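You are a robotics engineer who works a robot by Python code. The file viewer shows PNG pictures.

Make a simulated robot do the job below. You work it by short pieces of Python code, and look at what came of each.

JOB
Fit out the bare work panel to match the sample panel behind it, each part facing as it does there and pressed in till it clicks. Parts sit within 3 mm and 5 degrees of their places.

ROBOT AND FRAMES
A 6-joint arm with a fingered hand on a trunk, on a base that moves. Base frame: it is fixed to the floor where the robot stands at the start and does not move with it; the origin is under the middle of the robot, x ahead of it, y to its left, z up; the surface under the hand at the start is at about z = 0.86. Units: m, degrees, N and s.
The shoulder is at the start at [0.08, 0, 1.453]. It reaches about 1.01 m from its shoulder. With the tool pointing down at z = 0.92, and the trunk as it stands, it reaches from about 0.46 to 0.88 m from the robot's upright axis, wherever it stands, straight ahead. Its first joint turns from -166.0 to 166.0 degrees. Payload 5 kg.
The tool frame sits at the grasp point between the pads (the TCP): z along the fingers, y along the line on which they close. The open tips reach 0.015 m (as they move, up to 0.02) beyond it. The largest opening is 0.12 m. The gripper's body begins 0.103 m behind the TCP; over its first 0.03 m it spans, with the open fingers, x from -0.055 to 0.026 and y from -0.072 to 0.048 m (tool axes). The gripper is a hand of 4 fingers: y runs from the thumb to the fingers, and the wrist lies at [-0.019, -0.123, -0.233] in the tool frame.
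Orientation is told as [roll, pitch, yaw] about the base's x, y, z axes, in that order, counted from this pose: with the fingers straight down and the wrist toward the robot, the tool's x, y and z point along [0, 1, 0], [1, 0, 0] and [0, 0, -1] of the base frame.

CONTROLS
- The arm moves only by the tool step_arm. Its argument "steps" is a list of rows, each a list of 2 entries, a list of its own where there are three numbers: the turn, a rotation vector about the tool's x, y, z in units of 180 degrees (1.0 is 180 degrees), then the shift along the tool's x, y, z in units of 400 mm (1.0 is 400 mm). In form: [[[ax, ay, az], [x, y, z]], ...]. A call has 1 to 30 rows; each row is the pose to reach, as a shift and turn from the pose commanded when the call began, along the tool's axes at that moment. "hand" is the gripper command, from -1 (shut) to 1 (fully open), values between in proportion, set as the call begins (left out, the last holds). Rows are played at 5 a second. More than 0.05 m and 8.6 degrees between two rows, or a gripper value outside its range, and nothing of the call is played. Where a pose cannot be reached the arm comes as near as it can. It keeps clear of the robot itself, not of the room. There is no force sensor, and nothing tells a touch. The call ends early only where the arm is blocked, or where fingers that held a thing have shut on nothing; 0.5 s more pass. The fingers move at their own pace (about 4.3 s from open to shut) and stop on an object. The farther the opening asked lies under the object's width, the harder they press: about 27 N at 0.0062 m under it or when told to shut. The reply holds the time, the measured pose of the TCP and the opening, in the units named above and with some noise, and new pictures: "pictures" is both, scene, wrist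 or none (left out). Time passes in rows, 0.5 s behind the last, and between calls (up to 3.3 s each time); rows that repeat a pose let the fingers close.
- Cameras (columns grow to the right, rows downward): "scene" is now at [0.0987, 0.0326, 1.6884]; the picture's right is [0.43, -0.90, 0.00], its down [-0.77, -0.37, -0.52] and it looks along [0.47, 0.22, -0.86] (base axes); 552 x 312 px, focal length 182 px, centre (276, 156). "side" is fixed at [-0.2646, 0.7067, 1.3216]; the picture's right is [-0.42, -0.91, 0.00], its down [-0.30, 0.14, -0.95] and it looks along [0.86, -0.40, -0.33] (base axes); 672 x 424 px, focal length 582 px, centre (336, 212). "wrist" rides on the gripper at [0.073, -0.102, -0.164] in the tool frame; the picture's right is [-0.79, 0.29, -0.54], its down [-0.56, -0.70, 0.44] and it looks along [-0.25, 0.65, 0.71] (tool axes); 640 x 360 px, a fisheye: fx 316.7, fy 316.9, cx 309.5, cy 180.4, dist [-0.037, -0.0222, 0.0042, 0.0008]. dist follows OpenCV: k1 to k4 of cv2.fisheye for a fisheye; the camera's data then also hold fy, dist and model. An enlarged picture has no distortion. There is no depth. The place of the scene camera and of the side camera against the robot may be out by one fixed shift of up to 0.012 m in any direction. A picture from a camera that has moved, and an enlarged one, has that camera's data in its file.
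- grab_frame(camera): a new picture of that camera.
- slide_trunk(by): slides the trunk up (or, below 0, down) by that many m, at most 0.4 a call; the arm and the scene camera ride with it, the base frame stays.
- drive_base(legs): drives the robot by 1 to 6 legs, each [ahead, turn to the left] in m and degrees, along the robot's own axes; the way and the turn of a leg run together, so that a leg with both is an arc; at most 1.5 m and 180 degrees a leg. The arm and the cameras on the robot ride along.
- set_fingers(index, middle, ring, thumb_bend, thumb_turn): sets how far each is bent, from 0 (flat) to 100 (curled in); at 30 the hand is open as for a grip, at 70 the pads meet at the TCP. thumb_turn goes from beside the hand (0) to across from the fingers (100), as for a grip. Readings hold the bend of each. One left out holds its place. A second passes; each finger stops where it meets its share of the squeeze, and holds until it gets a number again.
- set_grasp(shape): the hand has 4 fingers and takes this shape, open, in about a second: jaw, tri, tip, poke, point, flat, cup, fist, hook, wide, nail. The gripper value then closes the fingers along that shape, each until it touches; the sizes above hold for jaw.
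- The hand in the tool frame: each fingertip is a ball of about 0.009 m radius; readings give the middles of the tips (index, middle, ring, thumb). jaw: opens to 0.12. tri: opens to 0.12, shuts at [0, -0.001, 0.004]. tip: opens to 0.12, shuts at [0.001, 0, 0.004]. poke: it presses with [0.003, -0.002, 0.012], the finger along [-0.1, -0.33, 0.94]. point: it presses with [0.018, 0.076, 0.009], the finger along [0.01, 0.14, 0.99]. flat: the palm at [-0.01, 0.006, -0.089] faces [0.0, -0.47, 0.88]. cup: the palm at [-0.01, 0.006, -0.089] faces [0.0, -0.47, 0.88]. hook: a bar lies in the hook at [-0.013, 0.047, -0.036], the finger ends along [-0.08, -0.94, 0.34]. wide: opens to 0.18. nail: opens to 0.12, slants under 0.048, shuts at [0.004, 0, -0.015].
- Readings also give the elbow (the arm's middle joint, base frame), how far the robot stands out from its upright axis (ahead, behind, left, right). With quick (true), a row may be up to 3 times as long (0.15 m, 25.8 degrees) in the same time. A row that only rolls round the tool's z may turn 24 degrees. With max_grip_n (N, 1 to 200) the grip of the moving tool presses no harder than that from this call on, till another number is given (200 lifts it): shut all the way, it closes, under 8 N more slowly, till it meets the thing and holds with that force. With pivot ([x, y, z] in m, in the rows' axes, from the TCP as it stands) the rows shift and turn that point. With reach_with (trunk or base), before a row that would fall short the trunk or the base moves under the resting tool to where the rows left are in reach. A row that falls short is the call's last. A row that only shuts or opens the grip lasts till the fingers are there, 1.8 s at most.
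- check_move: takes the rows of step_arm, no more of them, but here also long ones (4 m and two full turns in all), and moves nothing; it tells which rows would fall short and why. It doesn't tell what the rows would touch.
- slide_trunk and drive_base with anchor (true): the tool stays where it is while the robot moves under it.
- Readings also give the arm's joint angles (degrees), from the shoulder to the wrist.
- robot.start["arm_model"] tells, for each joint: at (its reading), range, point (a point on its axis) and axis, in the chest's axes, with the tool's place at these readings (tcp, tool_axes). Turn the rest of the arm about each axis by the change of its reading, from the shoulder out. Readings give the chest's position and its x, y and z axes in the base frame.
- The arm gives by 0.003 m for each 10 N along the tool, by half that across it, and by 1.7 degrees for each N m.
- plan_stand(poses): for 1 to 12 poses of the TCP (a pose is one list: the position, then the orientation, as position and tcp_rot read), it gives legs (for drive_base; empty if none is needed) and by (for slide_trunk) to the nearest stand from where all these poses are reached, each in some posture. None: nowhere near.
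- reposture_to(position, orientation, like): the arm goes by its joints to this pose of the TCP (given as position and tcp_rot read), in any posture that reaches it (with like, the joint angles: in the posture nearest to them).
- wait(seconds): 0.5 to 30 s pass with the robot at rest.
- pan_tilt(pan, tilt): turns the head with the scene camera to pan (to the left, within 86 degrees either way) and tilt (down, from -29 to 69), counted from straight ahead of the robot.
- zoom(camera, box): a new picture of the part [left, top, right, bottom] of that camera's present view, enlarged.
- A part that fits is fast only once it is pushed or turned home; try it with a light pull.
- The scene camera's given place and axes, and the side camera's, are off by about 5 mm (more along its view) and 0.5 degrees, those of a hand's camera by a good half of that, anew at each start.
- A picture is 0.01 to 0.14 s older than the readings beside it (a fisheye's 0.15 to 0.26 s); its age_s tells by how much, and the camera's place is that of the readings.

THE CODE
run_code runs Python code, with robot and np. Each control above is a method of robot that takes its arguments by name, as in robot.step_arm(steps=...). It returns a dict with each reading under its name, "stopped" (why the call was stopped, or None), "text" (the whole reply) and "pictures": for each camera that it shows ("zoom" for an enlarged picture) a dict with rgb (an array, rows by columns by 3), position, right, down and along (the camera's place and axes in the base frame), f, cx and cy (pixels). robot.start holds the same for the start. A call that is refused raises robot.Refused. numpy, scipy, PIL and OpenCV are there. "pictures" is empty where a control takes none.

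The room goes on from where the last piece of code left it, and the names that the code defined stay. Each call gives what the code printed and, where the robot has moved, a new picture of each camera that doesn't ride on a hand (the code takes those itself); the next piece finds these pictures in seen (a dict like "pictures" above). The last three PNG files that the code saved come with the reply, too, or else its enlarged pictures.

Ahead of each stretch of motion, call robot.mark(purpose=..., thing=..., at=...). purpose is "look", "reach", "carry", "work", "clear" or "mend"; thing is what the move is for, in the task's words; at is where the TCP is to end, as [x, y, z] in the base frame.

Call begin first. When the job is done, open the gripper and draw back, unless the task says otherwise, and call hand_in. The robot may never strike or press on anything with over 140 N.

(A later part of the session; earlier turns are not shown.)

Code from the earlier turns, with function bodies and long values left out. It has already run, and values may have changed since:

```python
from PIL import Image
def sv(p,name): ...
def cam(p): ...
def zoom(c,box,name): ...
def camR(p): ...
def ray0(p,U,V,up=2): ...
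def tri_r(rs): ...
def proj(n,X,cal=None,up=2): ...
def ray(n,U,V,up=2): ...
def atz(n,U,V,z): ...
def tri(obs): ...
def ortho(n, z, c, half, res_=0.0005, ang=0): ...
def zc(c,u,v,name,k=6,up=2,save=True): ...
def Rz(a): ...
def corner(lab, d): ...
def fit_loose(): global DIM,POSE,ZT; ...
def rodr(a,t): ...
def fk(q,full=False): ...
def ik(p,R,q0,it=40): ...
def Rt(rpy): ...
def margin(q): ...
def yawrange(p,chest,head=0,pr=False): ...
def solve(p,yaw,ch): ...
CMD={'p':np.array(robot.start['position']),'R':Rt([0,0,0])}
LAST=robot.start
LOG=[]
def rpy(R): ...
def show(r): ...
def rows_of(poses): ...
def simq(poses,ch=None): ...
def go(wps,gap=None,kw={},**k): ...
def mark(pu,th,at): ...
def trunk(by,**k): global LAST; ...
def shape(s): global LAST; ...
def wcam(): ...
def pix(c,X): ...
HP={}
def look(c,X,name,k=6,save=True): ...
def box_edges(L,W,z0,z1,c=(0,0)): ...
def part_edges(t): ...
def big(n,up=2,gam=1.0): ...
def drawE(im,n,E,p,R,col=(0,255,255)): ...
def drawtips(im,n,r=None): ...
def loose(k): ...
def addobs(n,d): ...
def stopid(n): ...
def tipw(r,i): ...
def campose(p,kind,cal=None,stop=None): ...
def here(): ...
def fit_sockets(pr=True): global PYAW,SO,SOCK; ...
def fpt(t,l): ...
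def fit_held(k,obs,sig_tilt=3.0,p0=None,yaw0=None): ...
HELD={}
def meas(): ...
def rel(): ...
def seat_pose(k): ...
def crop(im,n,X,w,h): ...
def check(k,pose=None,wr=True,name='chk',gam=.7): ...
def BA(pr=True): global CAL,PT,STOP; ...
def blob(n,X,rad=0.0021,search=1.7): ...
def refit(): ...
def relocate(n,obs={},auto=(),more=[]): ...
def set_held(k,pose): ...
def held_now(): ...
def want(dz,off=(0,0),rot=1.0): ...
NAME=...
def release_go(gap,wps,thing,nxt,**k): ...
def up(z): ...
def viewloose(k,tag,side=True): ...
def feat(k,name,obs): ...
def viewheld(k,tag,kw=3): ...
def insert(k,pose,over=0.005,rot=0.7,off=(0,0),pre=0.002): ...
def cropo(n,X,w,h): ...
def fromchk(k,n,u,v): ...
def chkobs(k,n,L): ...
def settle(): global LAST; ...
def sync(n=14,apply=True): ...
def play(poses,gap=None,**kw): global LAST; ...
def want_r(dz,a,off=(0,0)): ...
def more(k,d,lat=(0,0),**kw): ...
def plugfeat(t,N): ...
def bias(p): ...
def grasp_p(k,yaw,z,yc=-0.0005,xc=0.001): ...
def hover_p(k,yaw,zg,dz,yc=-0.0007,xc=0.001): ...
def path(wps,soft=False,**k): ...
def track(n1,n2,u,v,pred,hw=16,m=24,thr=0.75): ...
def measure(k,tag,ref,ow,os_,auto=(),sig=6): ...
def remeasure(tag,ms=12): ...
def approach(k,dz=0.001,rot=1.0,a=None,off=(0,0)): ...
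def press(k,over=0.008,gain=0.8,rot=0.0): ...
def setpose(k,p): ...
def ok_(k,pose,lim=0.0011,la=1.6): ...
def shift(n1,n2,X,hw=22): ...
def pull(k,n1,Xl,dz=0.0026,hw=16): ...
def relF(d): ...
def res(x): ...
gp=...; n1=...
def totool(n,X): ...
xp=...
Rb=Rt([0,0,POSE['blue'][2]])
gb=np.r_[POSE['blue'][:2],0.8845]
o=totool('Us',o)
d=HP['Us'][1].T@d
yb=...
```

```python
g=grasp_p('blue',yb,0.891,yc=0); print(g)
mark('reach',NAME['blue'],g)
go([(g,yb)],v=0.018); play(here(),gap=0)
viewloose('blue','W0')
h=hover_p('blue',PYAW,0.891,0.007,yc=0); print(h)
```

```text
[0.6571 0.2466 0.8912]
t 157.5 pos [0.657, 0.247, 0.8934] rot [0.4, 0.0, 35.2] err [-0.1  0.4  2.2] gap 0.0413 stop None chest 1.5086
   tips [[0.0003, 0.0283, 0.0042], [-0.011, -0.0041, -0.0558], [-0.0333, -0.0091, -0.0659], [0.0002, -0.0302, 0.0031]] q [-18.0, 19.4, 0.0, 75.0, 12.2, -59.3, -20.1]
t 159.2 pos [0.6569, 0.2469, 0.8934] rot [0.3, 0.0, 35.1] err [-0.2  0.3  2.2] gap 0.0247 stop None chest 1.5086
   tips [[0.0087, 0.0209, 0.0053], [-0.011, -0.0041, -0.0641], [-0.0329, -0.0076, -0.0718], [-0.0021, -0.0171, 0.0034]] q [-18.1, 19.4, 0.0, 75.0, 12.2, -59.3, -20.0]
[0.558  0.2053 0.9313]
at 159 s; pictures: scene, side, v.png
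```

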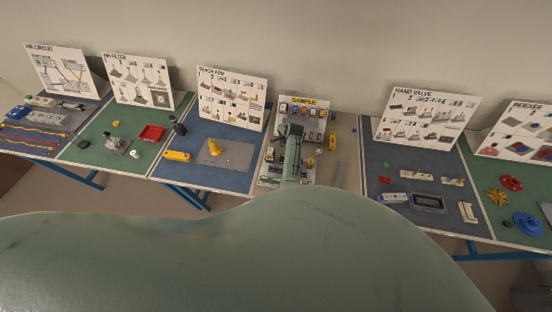

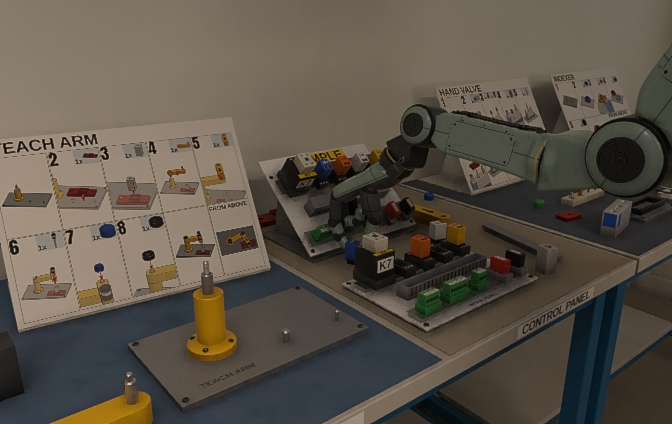

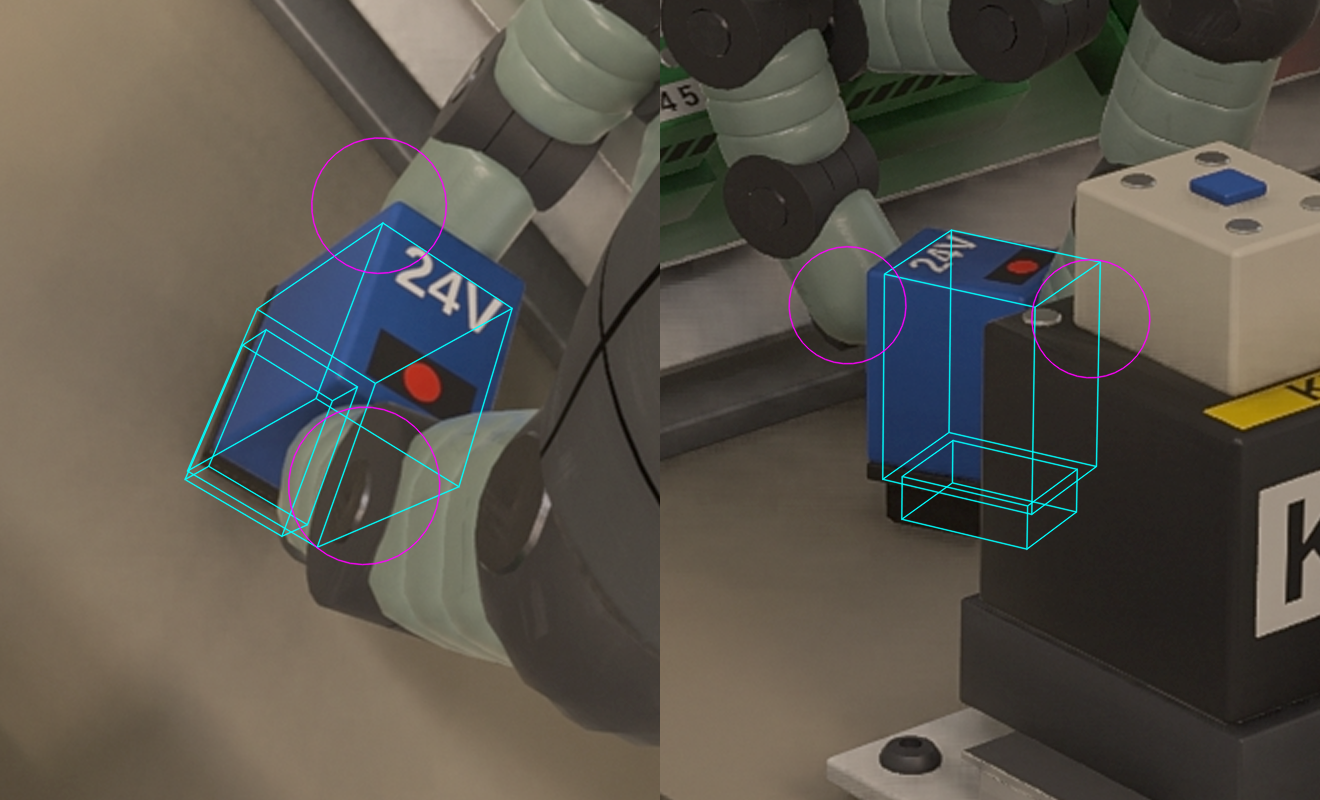

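```python
print(list(LAST.keys()))
for p,R,r in LOG[-26:]:
    k=[x for x in r if 'tip' in x][0]
    print(np.round(p,4),np.round((np.array(r['position'])-p)*1000,1) if 'position' in r else None, [r[x] for x in r if 'open' in x or 'gap' in x], r[k][0] if isinstance(r[k],list) else r[k], r[k][3] if isinstance(r[k],list) else '')
X=np.r_[0.675,0.26,0.90]
look('side',X,'W1s',save=False); look('wrist',X,'W1w',k=2,save=False)
for n in('W1s','W1w'): Image.fromarray(big(n,gam=.7)).save(n+'.png')
```

```text
['stopped', 'text', 't', 'position', 'tcp_rot', 'finger_gap', 'shape', 'bend', 'fingertips', 'joint angles', 'elbow', "joints allow a turn about the tool's z of", 'trunk travel left (down, up)', 'robot x, y, heading', 'stands out', 'chest position', 'chest axes', 'head pan, tilt', 'pictures']
[ 0.739  -0.101   0.8792] [-0.1  0.2  1.1] [0.0235] [0.0072, 0.0193, 0.0052] [-0.0026, -0.0235, 0.0029]
[0.4627 0.0621 0.9173] [-1.2 -1.1  0.5] [0.0222] [0.0005, 0.0212, 0.0052] [-0.0003, -0.0238, 0.0035]
[0.4629 0.0626 0.9106] [-1.7 -0.   0.4] [0.0222] [0.0005, 0.0212, 0.0052] [-0.0002, -0.0229, 0.0025]
[0.4635 0.0625 0.8939] [0.  0.8 7.7] [0.0229] [0.0006, 0.0196, 0.0049] [0.0001, -0.0242, 0.0032]
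[0.4635 0.0625 0.8909] [ 0.   0.7 10.4] [0.0229] [0.0006, 0.0196, 0.0049] [0.0001, -0.0242, 0.0032]
[0.4635 0.0625 0.9039] [-1.2  0.2 -1.4] [0.0228] [0.0006, 0.0213, 0.005] [0.0001, -0.0242, 0.0032]
[0.4635 0.0625 0.9039] [-0.6  0.8  1.1] [0.0431] [0.0008, 0.0303, 0.0052] [0.0004, -0.0308, 0.0031]
[0.6626 0.146  0.925 ] [ 0.5 -1.1  0.1] [0.0431] [0.0008, 0.0303, 0.0052] [0.0004, -0.0308, 0.0031]
[0.6619 0.146  0.8754] [-0.3 -0.1  0.3] [0.03] [0.0006, 0.0222, 0.0054] [-0.0003, -0.0254, 0.0037]
[0.6619 0.146  0.8754] [-0.2 -0.   0. ] [0.0137] [0.0019, 0.016, 0.0034] [0.0, -0.013, 0.0026]
[0.434  0.1756 0.9104] [0.6 1.1 0.8] [0.0137] [0.0019, 0.016, 0.0034] [0.0, -0.013, 0.0026]
[0.4305 0.1759 0.9042] [0.  0.8 1. ] [0.0138] [0.0019, 0.016, 0.0034] [0.0, -0.013, 0.0026]
[0.4303 0.1755 0.8864] [-0.5  0.6  9.3] [0.0145] [0.0019, 0.016, 0.0034] [-0.0003, -0.0122, 0.0016]
[0.4303 0.1755 0.898 ] [-0.4  1.3 -1.5] [0.0138] [0.0019, 0.016, 0.0034] [-0.0003, -0.0122, 0.0016]
[0.4303 0.1755 0.898 ] [-0.3 -0.4 -0.2] [0.0384] [0.0001, 0.0278, 0.0046] [0.0003, -0.0294, 0.0038]
[0.6096 0.5105 0.925 ] [-1.9 -0.2 -0.5] [0.0384] [0.0001, 0.0278, 0.0046] [0.0003, -0.0294, 0.0038]
[0.6096 0.5105 0.8848] [ 0.2 -0.4  0. ] [0.0384] [0.0001, 0.0278, 0.0046] [0.0003, -0.0294, 0.0038]
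[0.6096 0.5105 0.8848] [ 0.1 -0.5  0. ] [0.0185] [0.0019, 0.018, 0.0039] [0.0002, -0.0163, 0.0033]
[0.5693 0.1575 0.9248] [-0.7  0.4 -0.2] [0.0171] [0.0009, 0.0182, 0.0036] [0.0041, -0.0163, 0.003]
[0.5692 0.1592 0.9172] [-0.5  0.3  0.9] [0.0166] [0.0009, 0.0182, 0.0036] [0.0009, -0.0155, 0.0031]
[0.5694 0.1589 0.8992] [1.  1.5 9.5] [0.0176] [0.0018, 0.0179, 0.004] [0.0002, -0.0162, 0.0031]
[0.5694 0.1589 0.9108] [ 0.2  0.3 -0.7] [0.0175] [0.0018, 0.0179, 0.004] [0.0002, -0.0162, 0.0031]
[0.5694 0.1589 0.9108] [-1.7  0.3  0.3] [0.0414] [0.0011, 0.0289, 0.0037] [0.0002, -0.0302, 0.0031]
[0.6571 0.2466 0.92  ] [-1.2 -0.3  0.3] [0.0413] [0.0003, 0.0283, 0.0042] [0.0002, -0.0302, 0.0031]
[0.6571 0.2466 0.8912] [-0.1  0.4  2.2] [0.0413] [0.0003, 0.0283, 0.0042] [0.0002, -0.0302, 0.0031]
[0.6571 0.2466 0.8912] [-0.2  0.3  2.2] [0.0247] [0.0087, 0.0209, 0.0053] [-0.0021, -0.0171, 0.0034]
at 159 s; pictures: W1s.png, W1w.png
```

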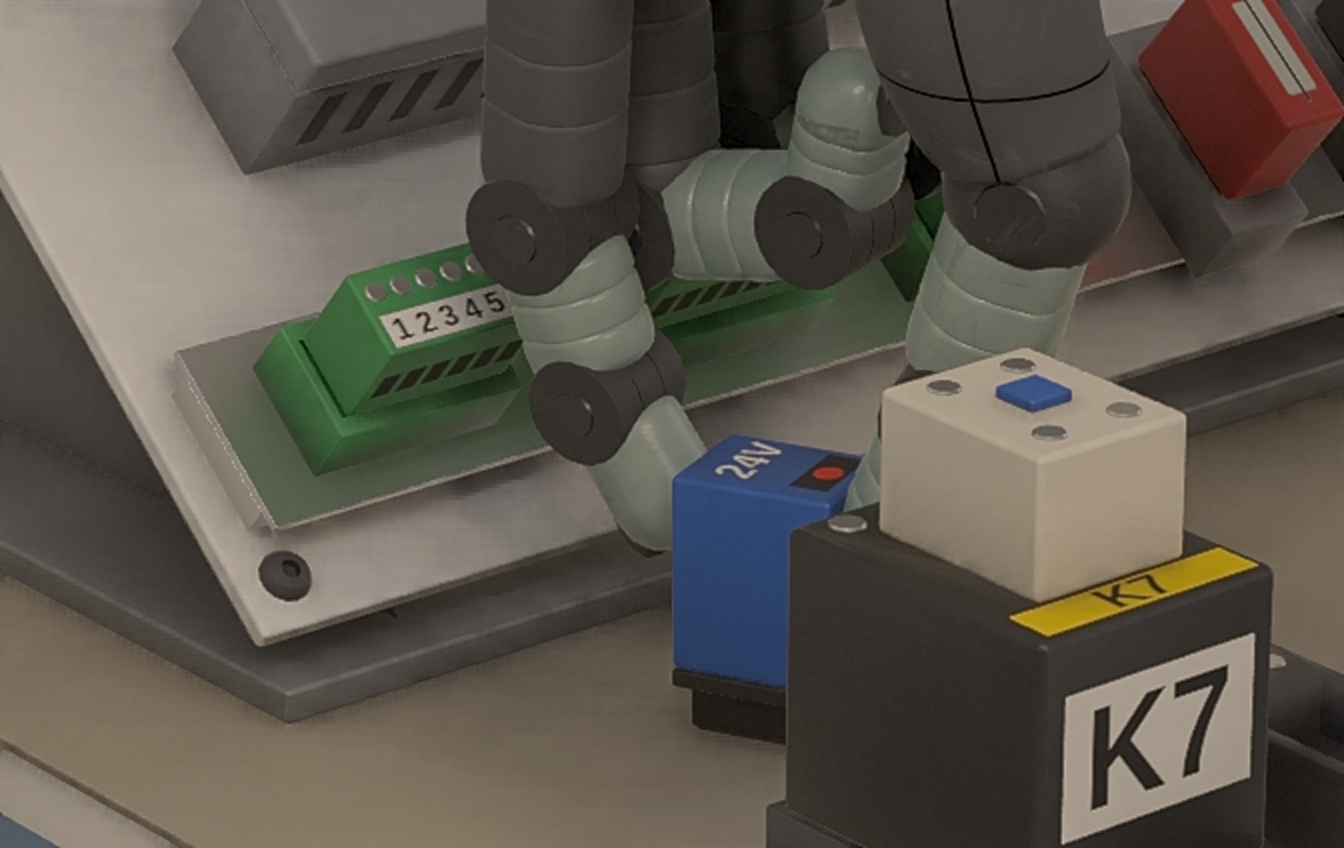

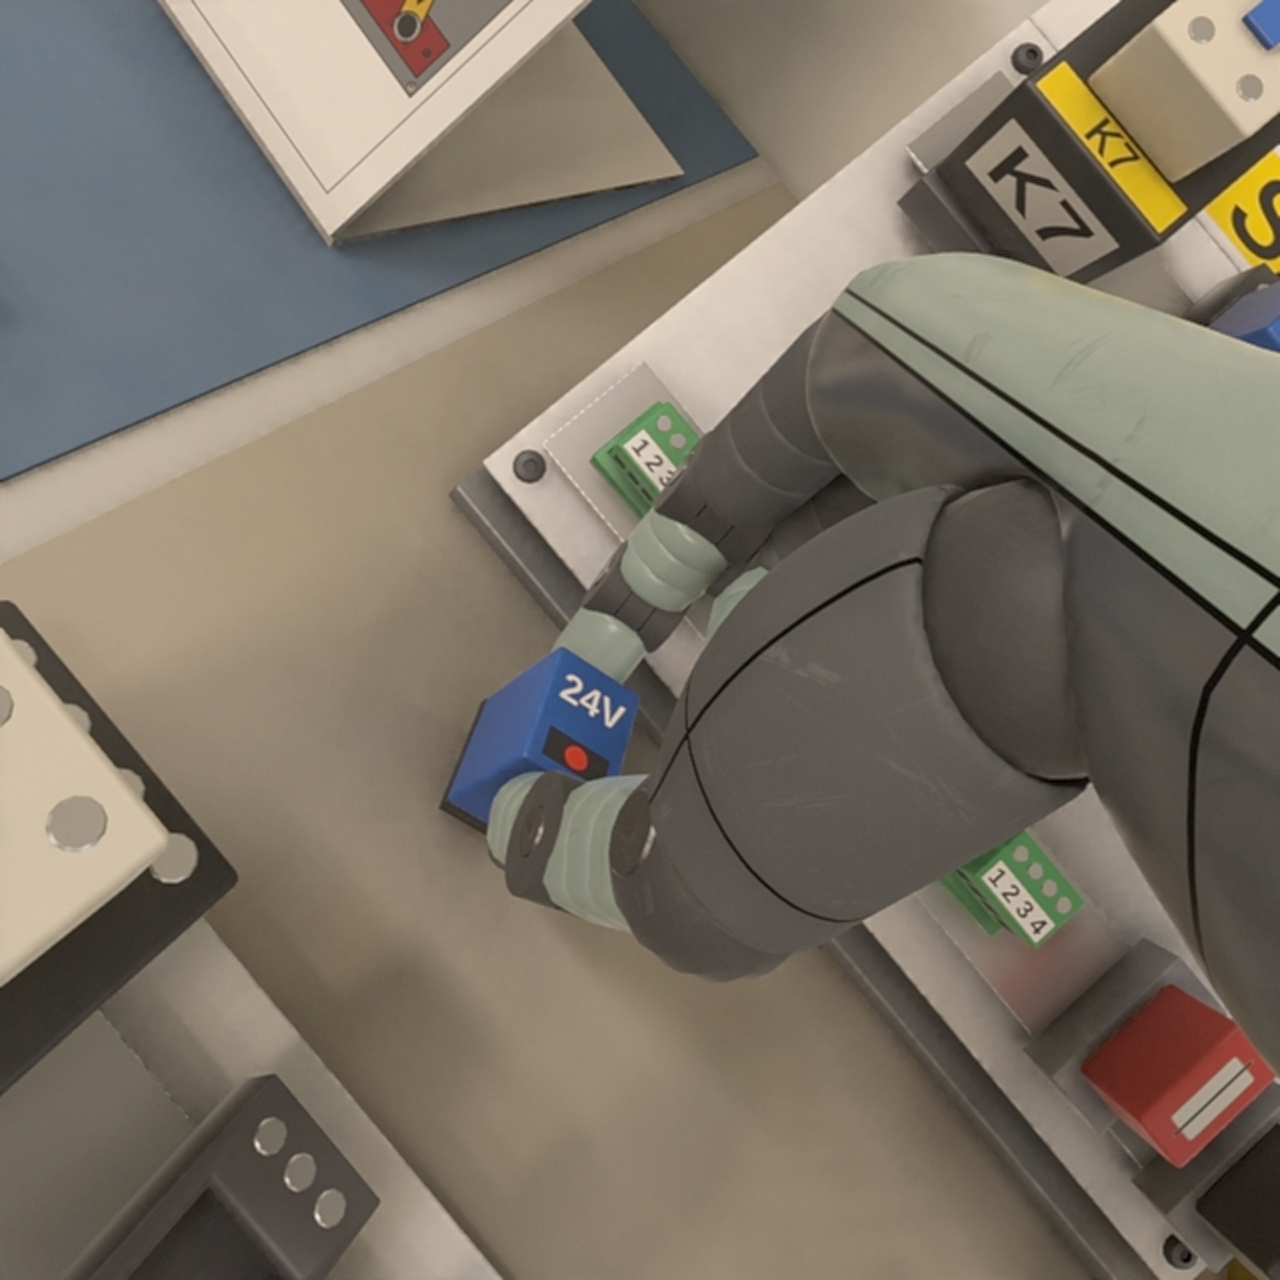

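```python
r=robot.grab_frame(camera='wrist'); print(r.get('finger_gap'), r.get('fingertips'), r.get('position'))
h=hover_p('blue',PYAW,0.8934,0.007,yc=0.001)
p0=CMD['p'].copy()
back=Rz(PYAW)@np.array([1.,0,0])
w1=p0+[0,0,0.025]-Rz(yb)@np.array([0.006,0,0])
w2=np.r_[(h+back*0.045)[:2],0.948]
w3=np.r_[h[:2],0.946]
print(w1,w2,w3,h)
mark('carry',NAME['blue'],h)
go([(w1,yb),(w2,PYAW),(w3,PYAW),(h,PYAW)],blend=0.012,soft=True,v=0.018)
settle(); viewheld('blue','W')
```

```text
None None None
[0.6522 0.2431 0.9162] [0.6007 0.2163 0.948 ] [0.5571 0.205  0.946 ] [0.5571 0.205  0.9337]
t 161.9 pos [0.5557, 0.204, 0.9347] rot [0.1, 0.1, 14.2] err [-1.4 -1.   1. ] gap 0.0222 stop None chest 1.5086
   tips [[0.0098, 0.0208, 0.0053], [-0.0112, -0.0033, -0.0691], [-0.0328, -0.0048, -0.0777], [-0.0005, -0.0184, 0.0033]] q [-23.2, 2.7, 0.0, 104.6, -5.5, -70.7, 9.0]
t 162.4 pos [0.5556, 0.204, 0.9345] rot [0.1, 0.1, 14.2] err [-1.5 -1.   0.8] gap 0.0228 stop None chest 1.5086
   tips [[0.0006, 0.0205, 0.004], [-0.0112, -0.0033, -0.0691], [-0.0328, -0.0048, -0.0777], [-0.0002, -0.0196, 0.0033]] q [-23.2, 2.7, 0.0, 104.5, -5.5, -70.7, 9.0]
at 162 s; pictures: scene, side, Ww.png, Ws.png
```

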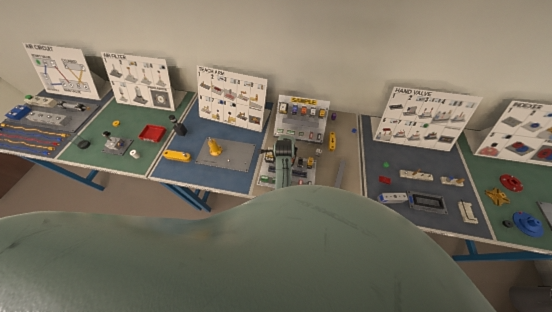

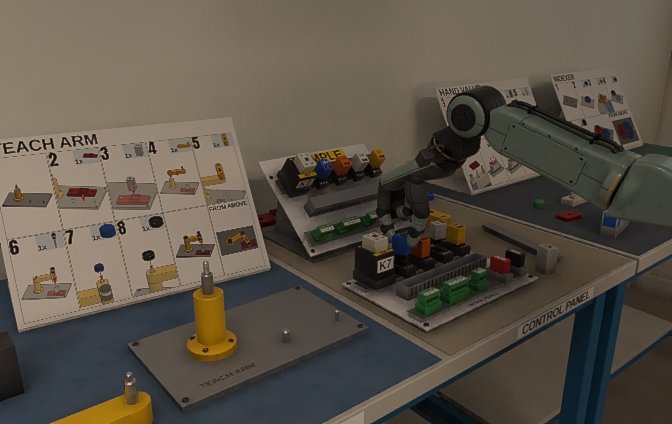

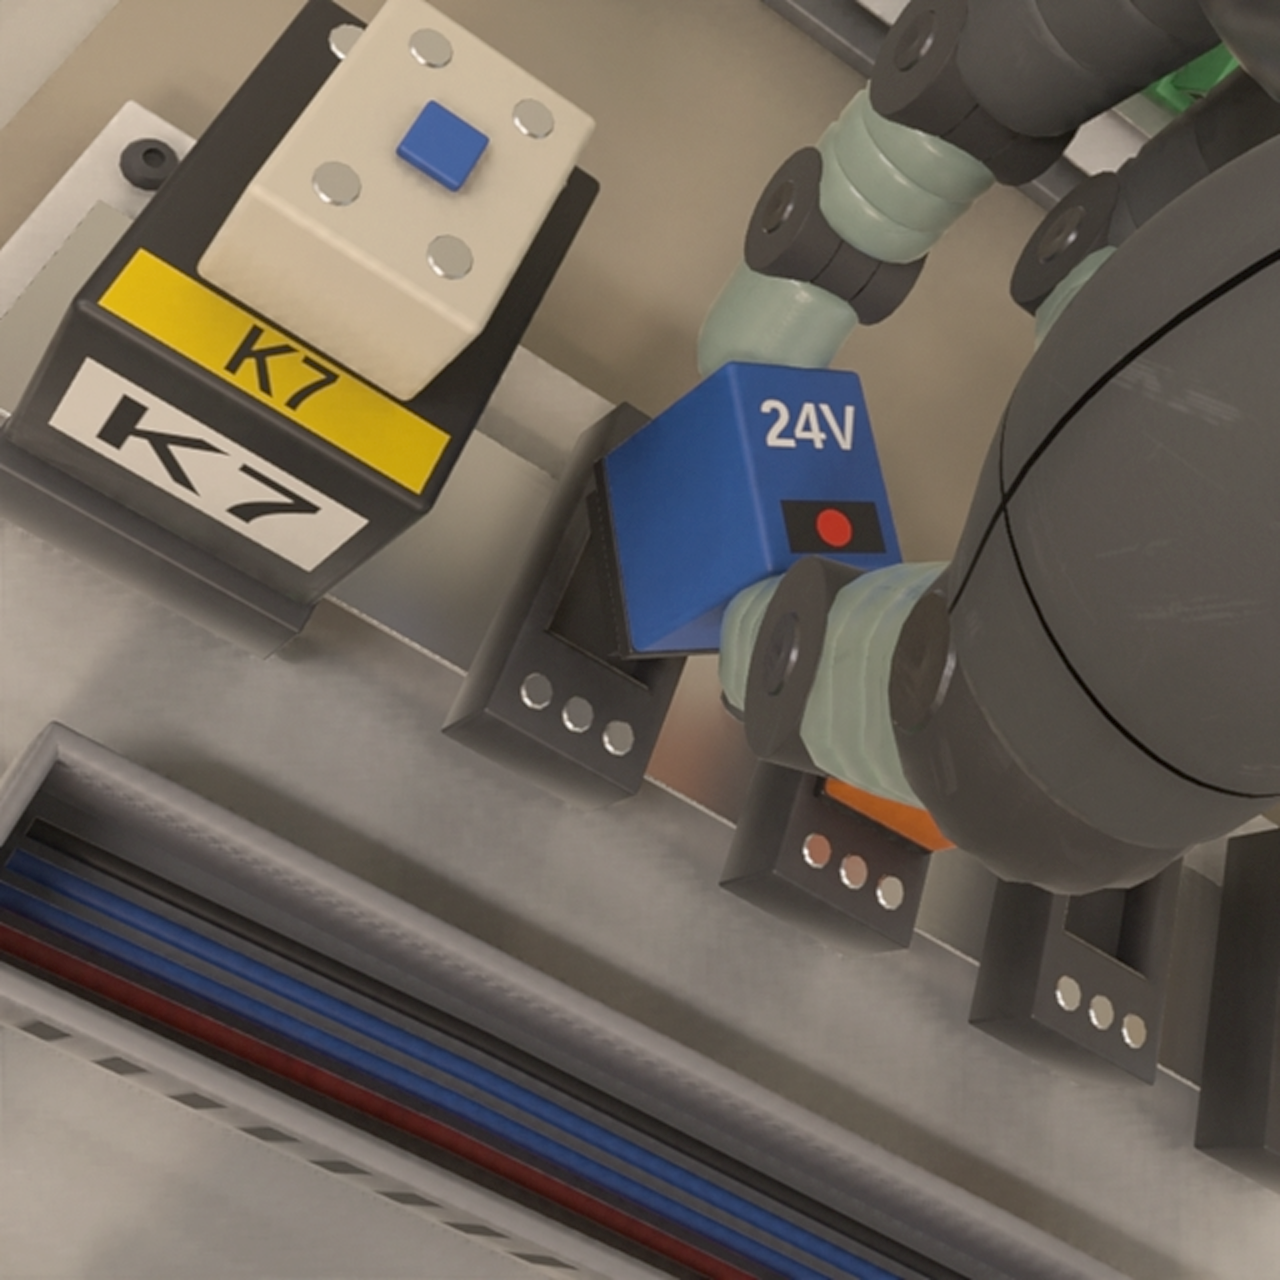

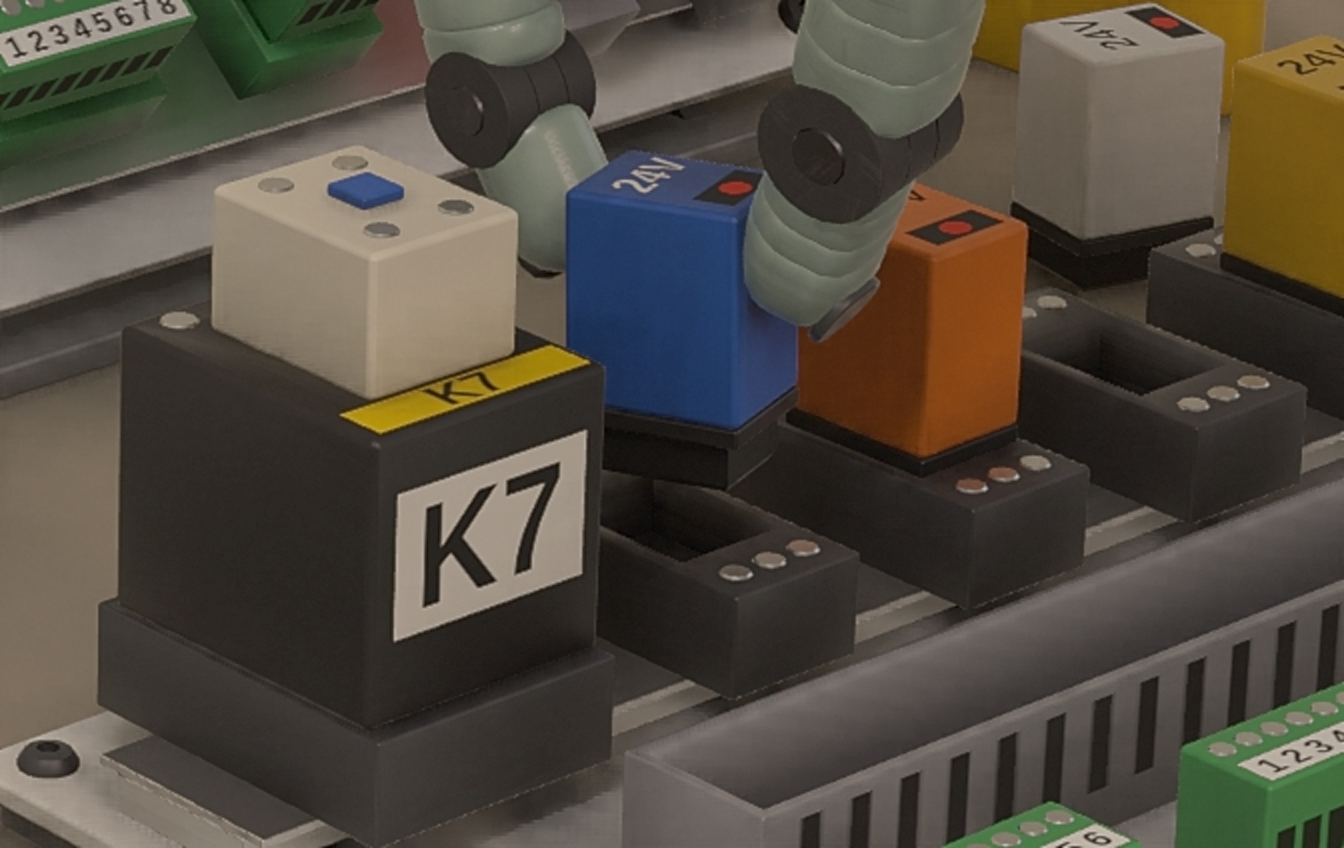

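```python
viewheld('blue','X')
print(LAST['bend'])
```

```text
[62.0, 100.0, 100.0, 62.0, 100.0]
at 162 s; pictures: Xw.png, Xs.png
```

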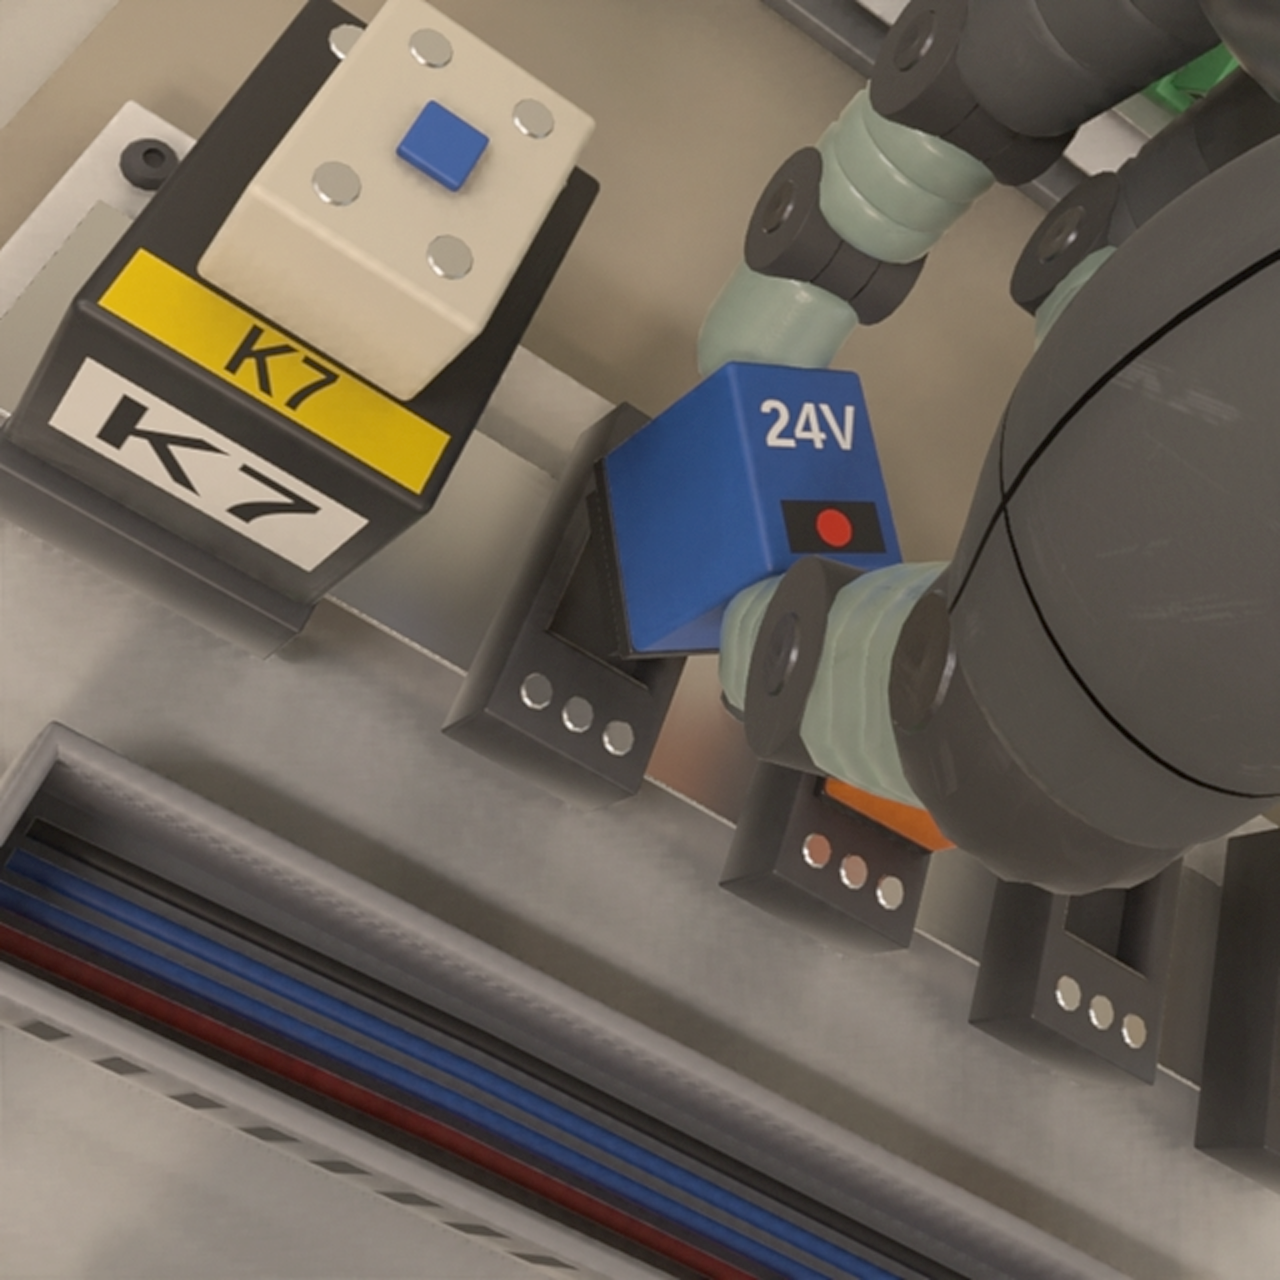

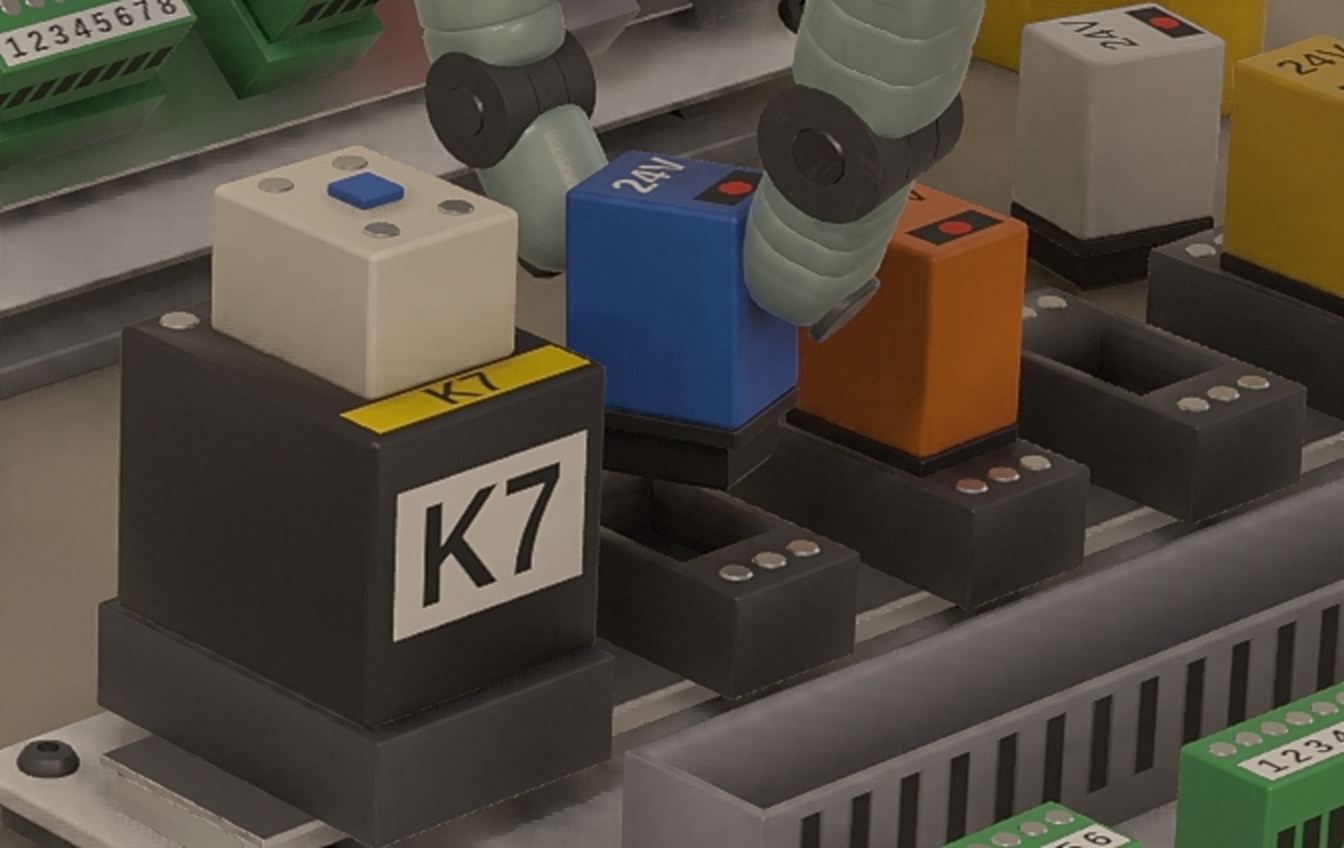

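```python
ref={'s1f':(577,714),'s2f':(853,871),'s3f':(1101,1012),'_coverBL':(52,722)}
ow={'led':(833,527),'rBL':(781,500),'rBR':(874,502),'rFR':(886,553),'rFL':(791,552),'tBL':(728,361),'tBR':(859,371),'gBL':(603,458),'gFL':(634,654)}
os_={'led':(736,188),'tBL':(567,191),'tBR':(632,150),'rFL':(729,206),'rBL':(694,199),'gFL':(732,431),'fFL':(727,488)}
gp=measure('blue','X',ref,ow,os_)
ims=[]
for n in('Xw','Xs'):
    im=big(n,gam=.75); drawE(im,n,part_edges('relay'),*gp); drawtips(im,n); ims.append(crop(im,n,gp[0]+[0,0,.03],660,800))
Image.fromarray(np.hstack(ims)).save('v.png')
print(HELD, want(0.001))
```

```text
reloc Xw ['s1f', 's2f', 's3f', '_coverBL'] [ 0.31 -0.34  1.4 ] [ 0.7  0.7  0.2  0.  -0.6 -0.8 -0.5 -0.1]
blue foot vs socket (back,left,up) mm [-0.81  1.92 10.  ] rot [ 2.06  2.63 31.68] sd [0.31 0.27 0.21 0.4  0.42 0.47]
   res [  1   1  -1   3   1   1  -1  -1  -1   2   1   1   3   1   0  -7  -3  -6 -10  -2  -6   8 -34   5   7  -3  -1   0   9  -1   1  -2]
{'k': 'blue', 'p': array([0.0021, 0.0005, 0.0378]), 'R': array([[ 0.5257,  0.8504, -0.0217],
       [ 0.85  , -0.5241,  0.0532],
       [ 0.0339, -0.0465, -0.9983]]), 'tips': array([[ 0.0006,  0.0205,  0.004 ],
       [-0.0112, -0.0033, -0.0691],
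       [-0.0328, -0.0048, -0.0777],
       [-0.0002, -0.0196,  0.0033]])} (array([0.5555, 0.2051, 0.9247]), array([ -1.248 ,  -3.0508, -17.2356]))
at 162 s; pictures: v.png
```

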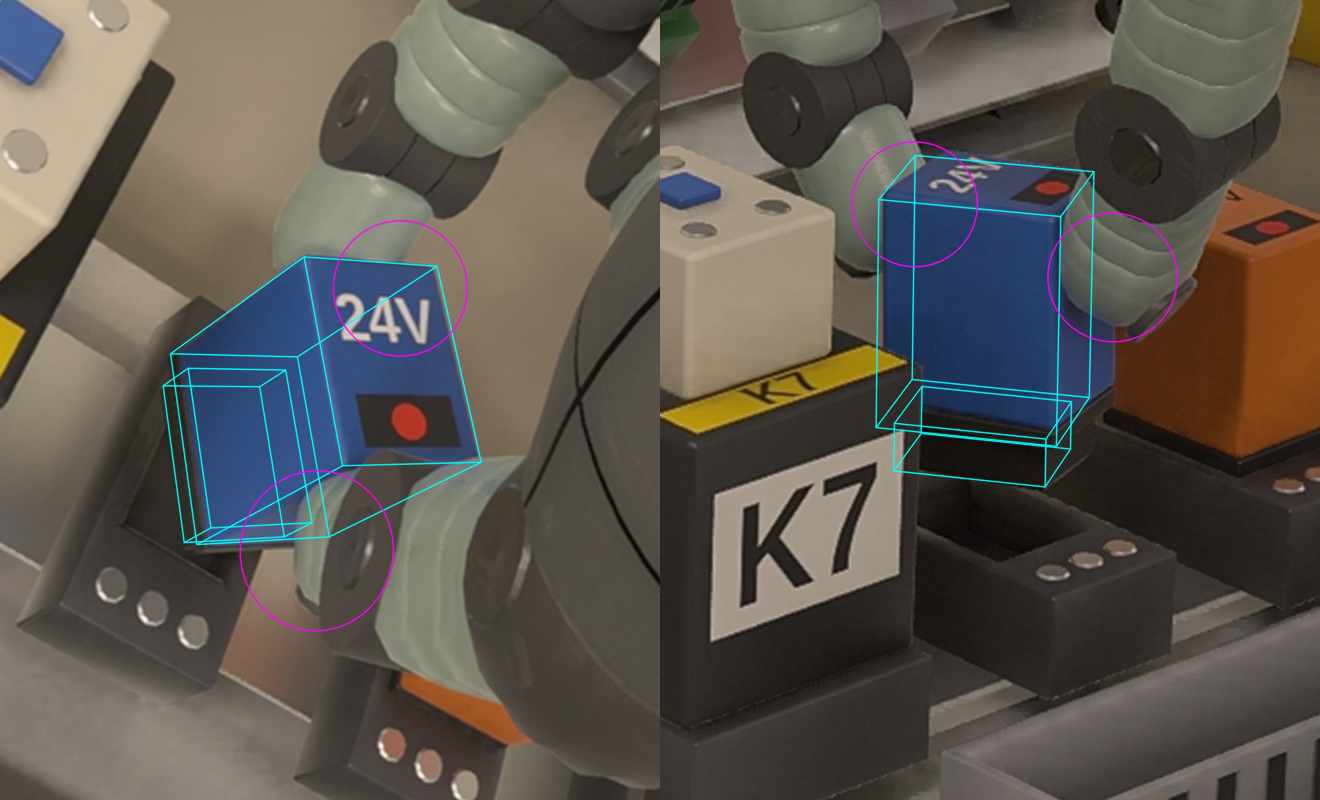

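```python
settle(); viewheld('blue','Y')
```

```text
t 162.9 pos [0.5556, 0.2041, 0.9345] rot [0.1, 0.1, 14.2] err [-1.5 -0.9  0.8] gap 0.0228 stop None chest 1.5086
   tips [[0.0032, 0.0196, 0.0047], [-0.0112, -0.0033, -0.0691], [-0.0328, -0.0048, -0.0777], [0.006, -0.0194, 0.0029]] q [-23.2, 2.7, 0.0, 104.5, -5.5, -70.7, 9.0]
at 163 s; pictures: scene, side, Yw.png, Ys.png
```

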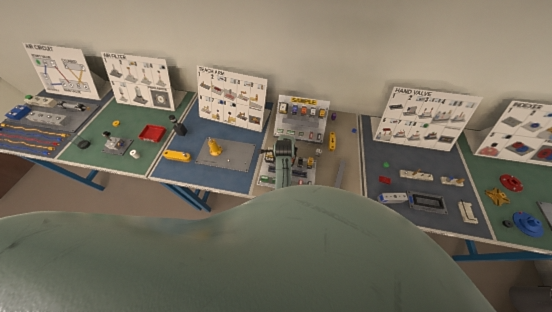

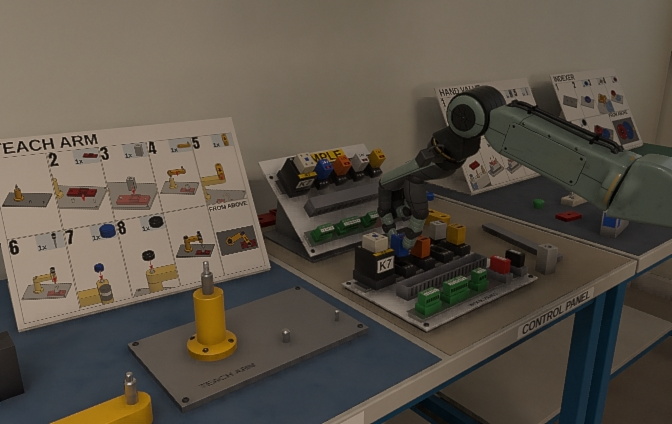

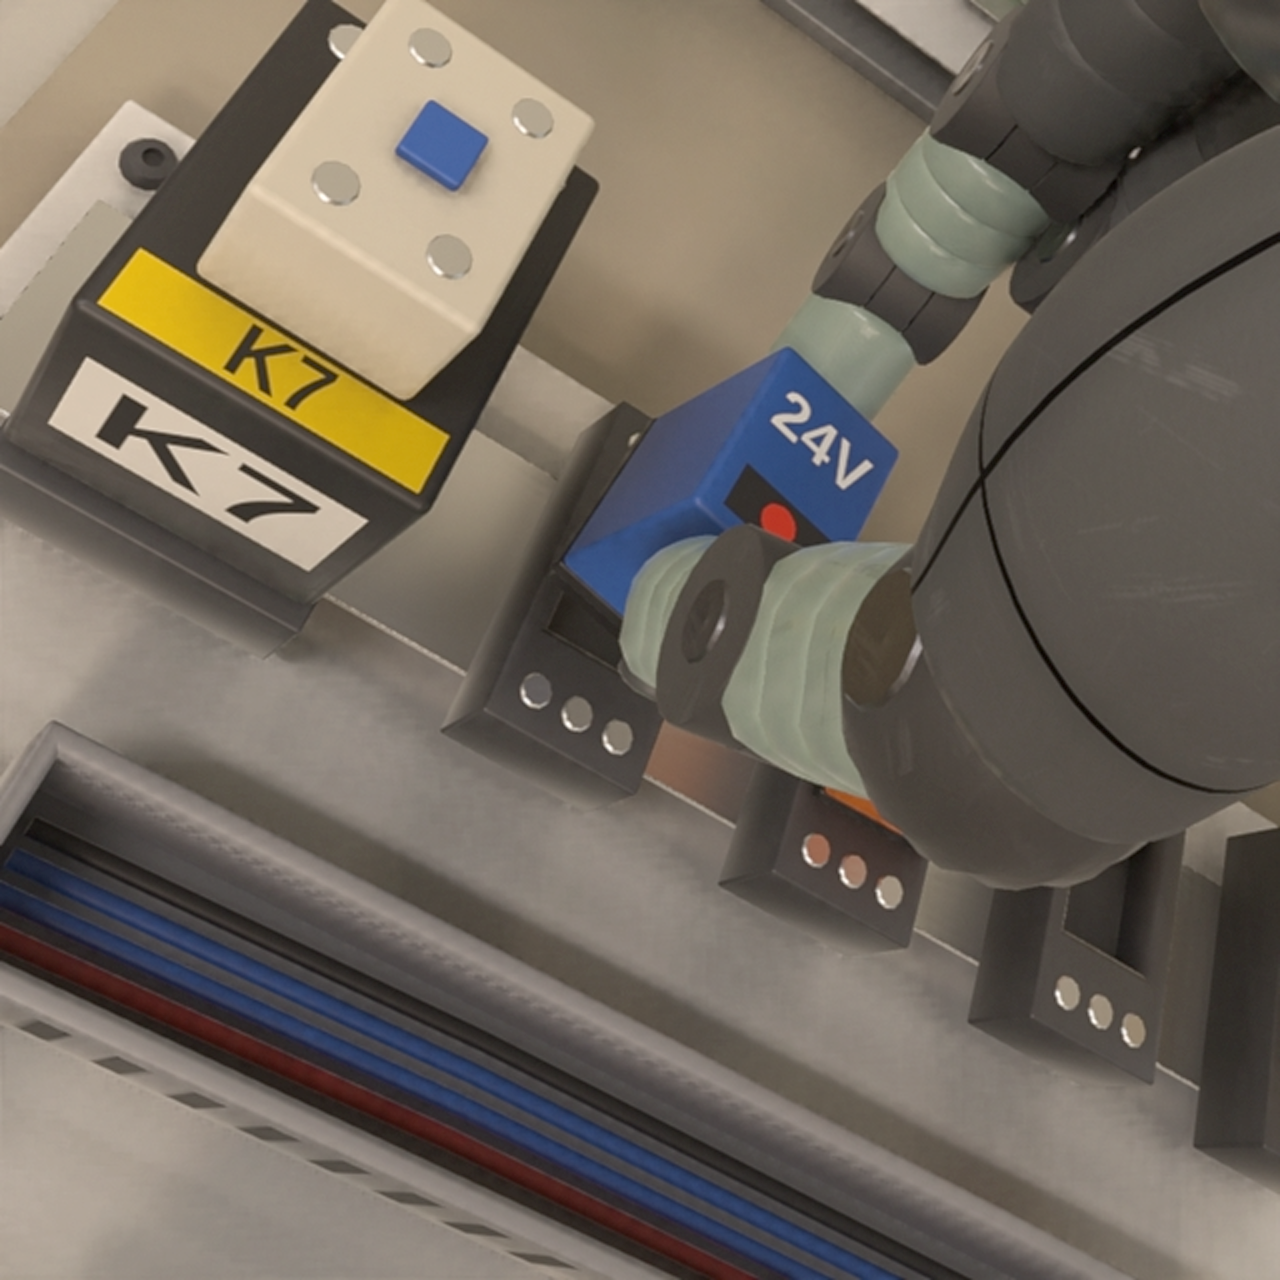

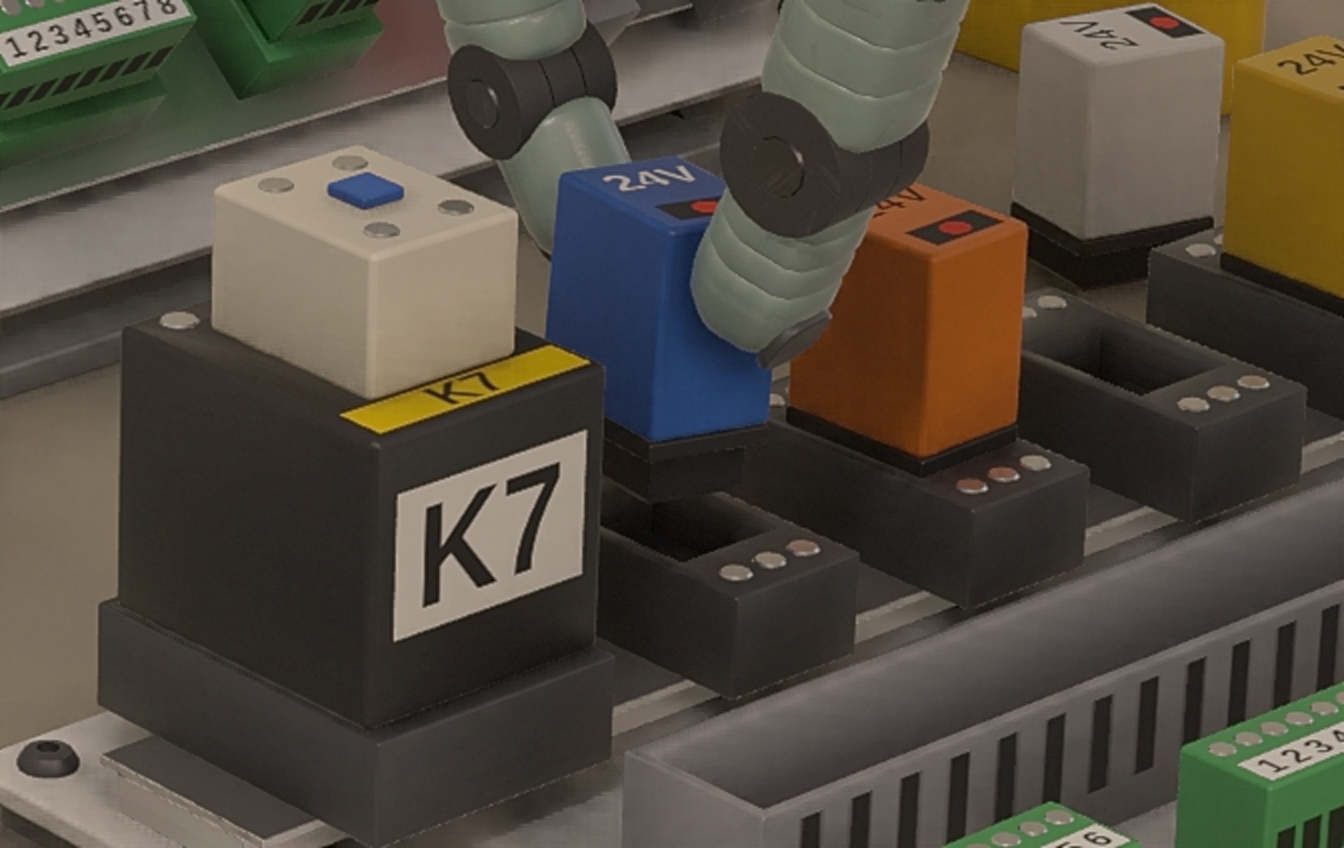

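```python
LAST=robot.wait(seconds=1.0); show(LAST); t1=np.array(LAST['fingertips']); settle(); print(np.abs(np.array(LAST['fingertips'])-t1).max())
viewheld('blue','Z')
```

```text
t 163.9 pos [0.5556, 0.2041, 0.9345] rot [0.1, 0.1, 14.2] err [-1.5 -0.9  0.8] gap 0.0236 stop None chest 1.5086
   tips [[0.0004, 0.0197, 0.0046], [-0.0112, -0.0033, -0.0691], [-0.0328, -0.0048, -0.0777], [0.0055, -0.0198, 0.003]] q [-23.2, 2.7, 0.0, 104.5, -5.5, -70.7, 9.0]
t 164.4 pos [0.5556, 0.2041, 0.9345] rot [0.1, 0.1, 14.2] err [-1.5 -0.9  0.8] gap 0.0238 stop None chest 1.5086
   tips [[0.001, 0.021, 0.0046], [-0.0112, -0.0033, -0.0691], [-0.0328, -0.0048, -0.0777], [0.0036, -0.0185, 0.0029]] q [-23.2, 2.7, 0.0, 104.5, -5.5, -70.7, 9.0]
0.0018999999999999998
at 164 s; pictures: scene, side, Zw.png, Zs.png
```

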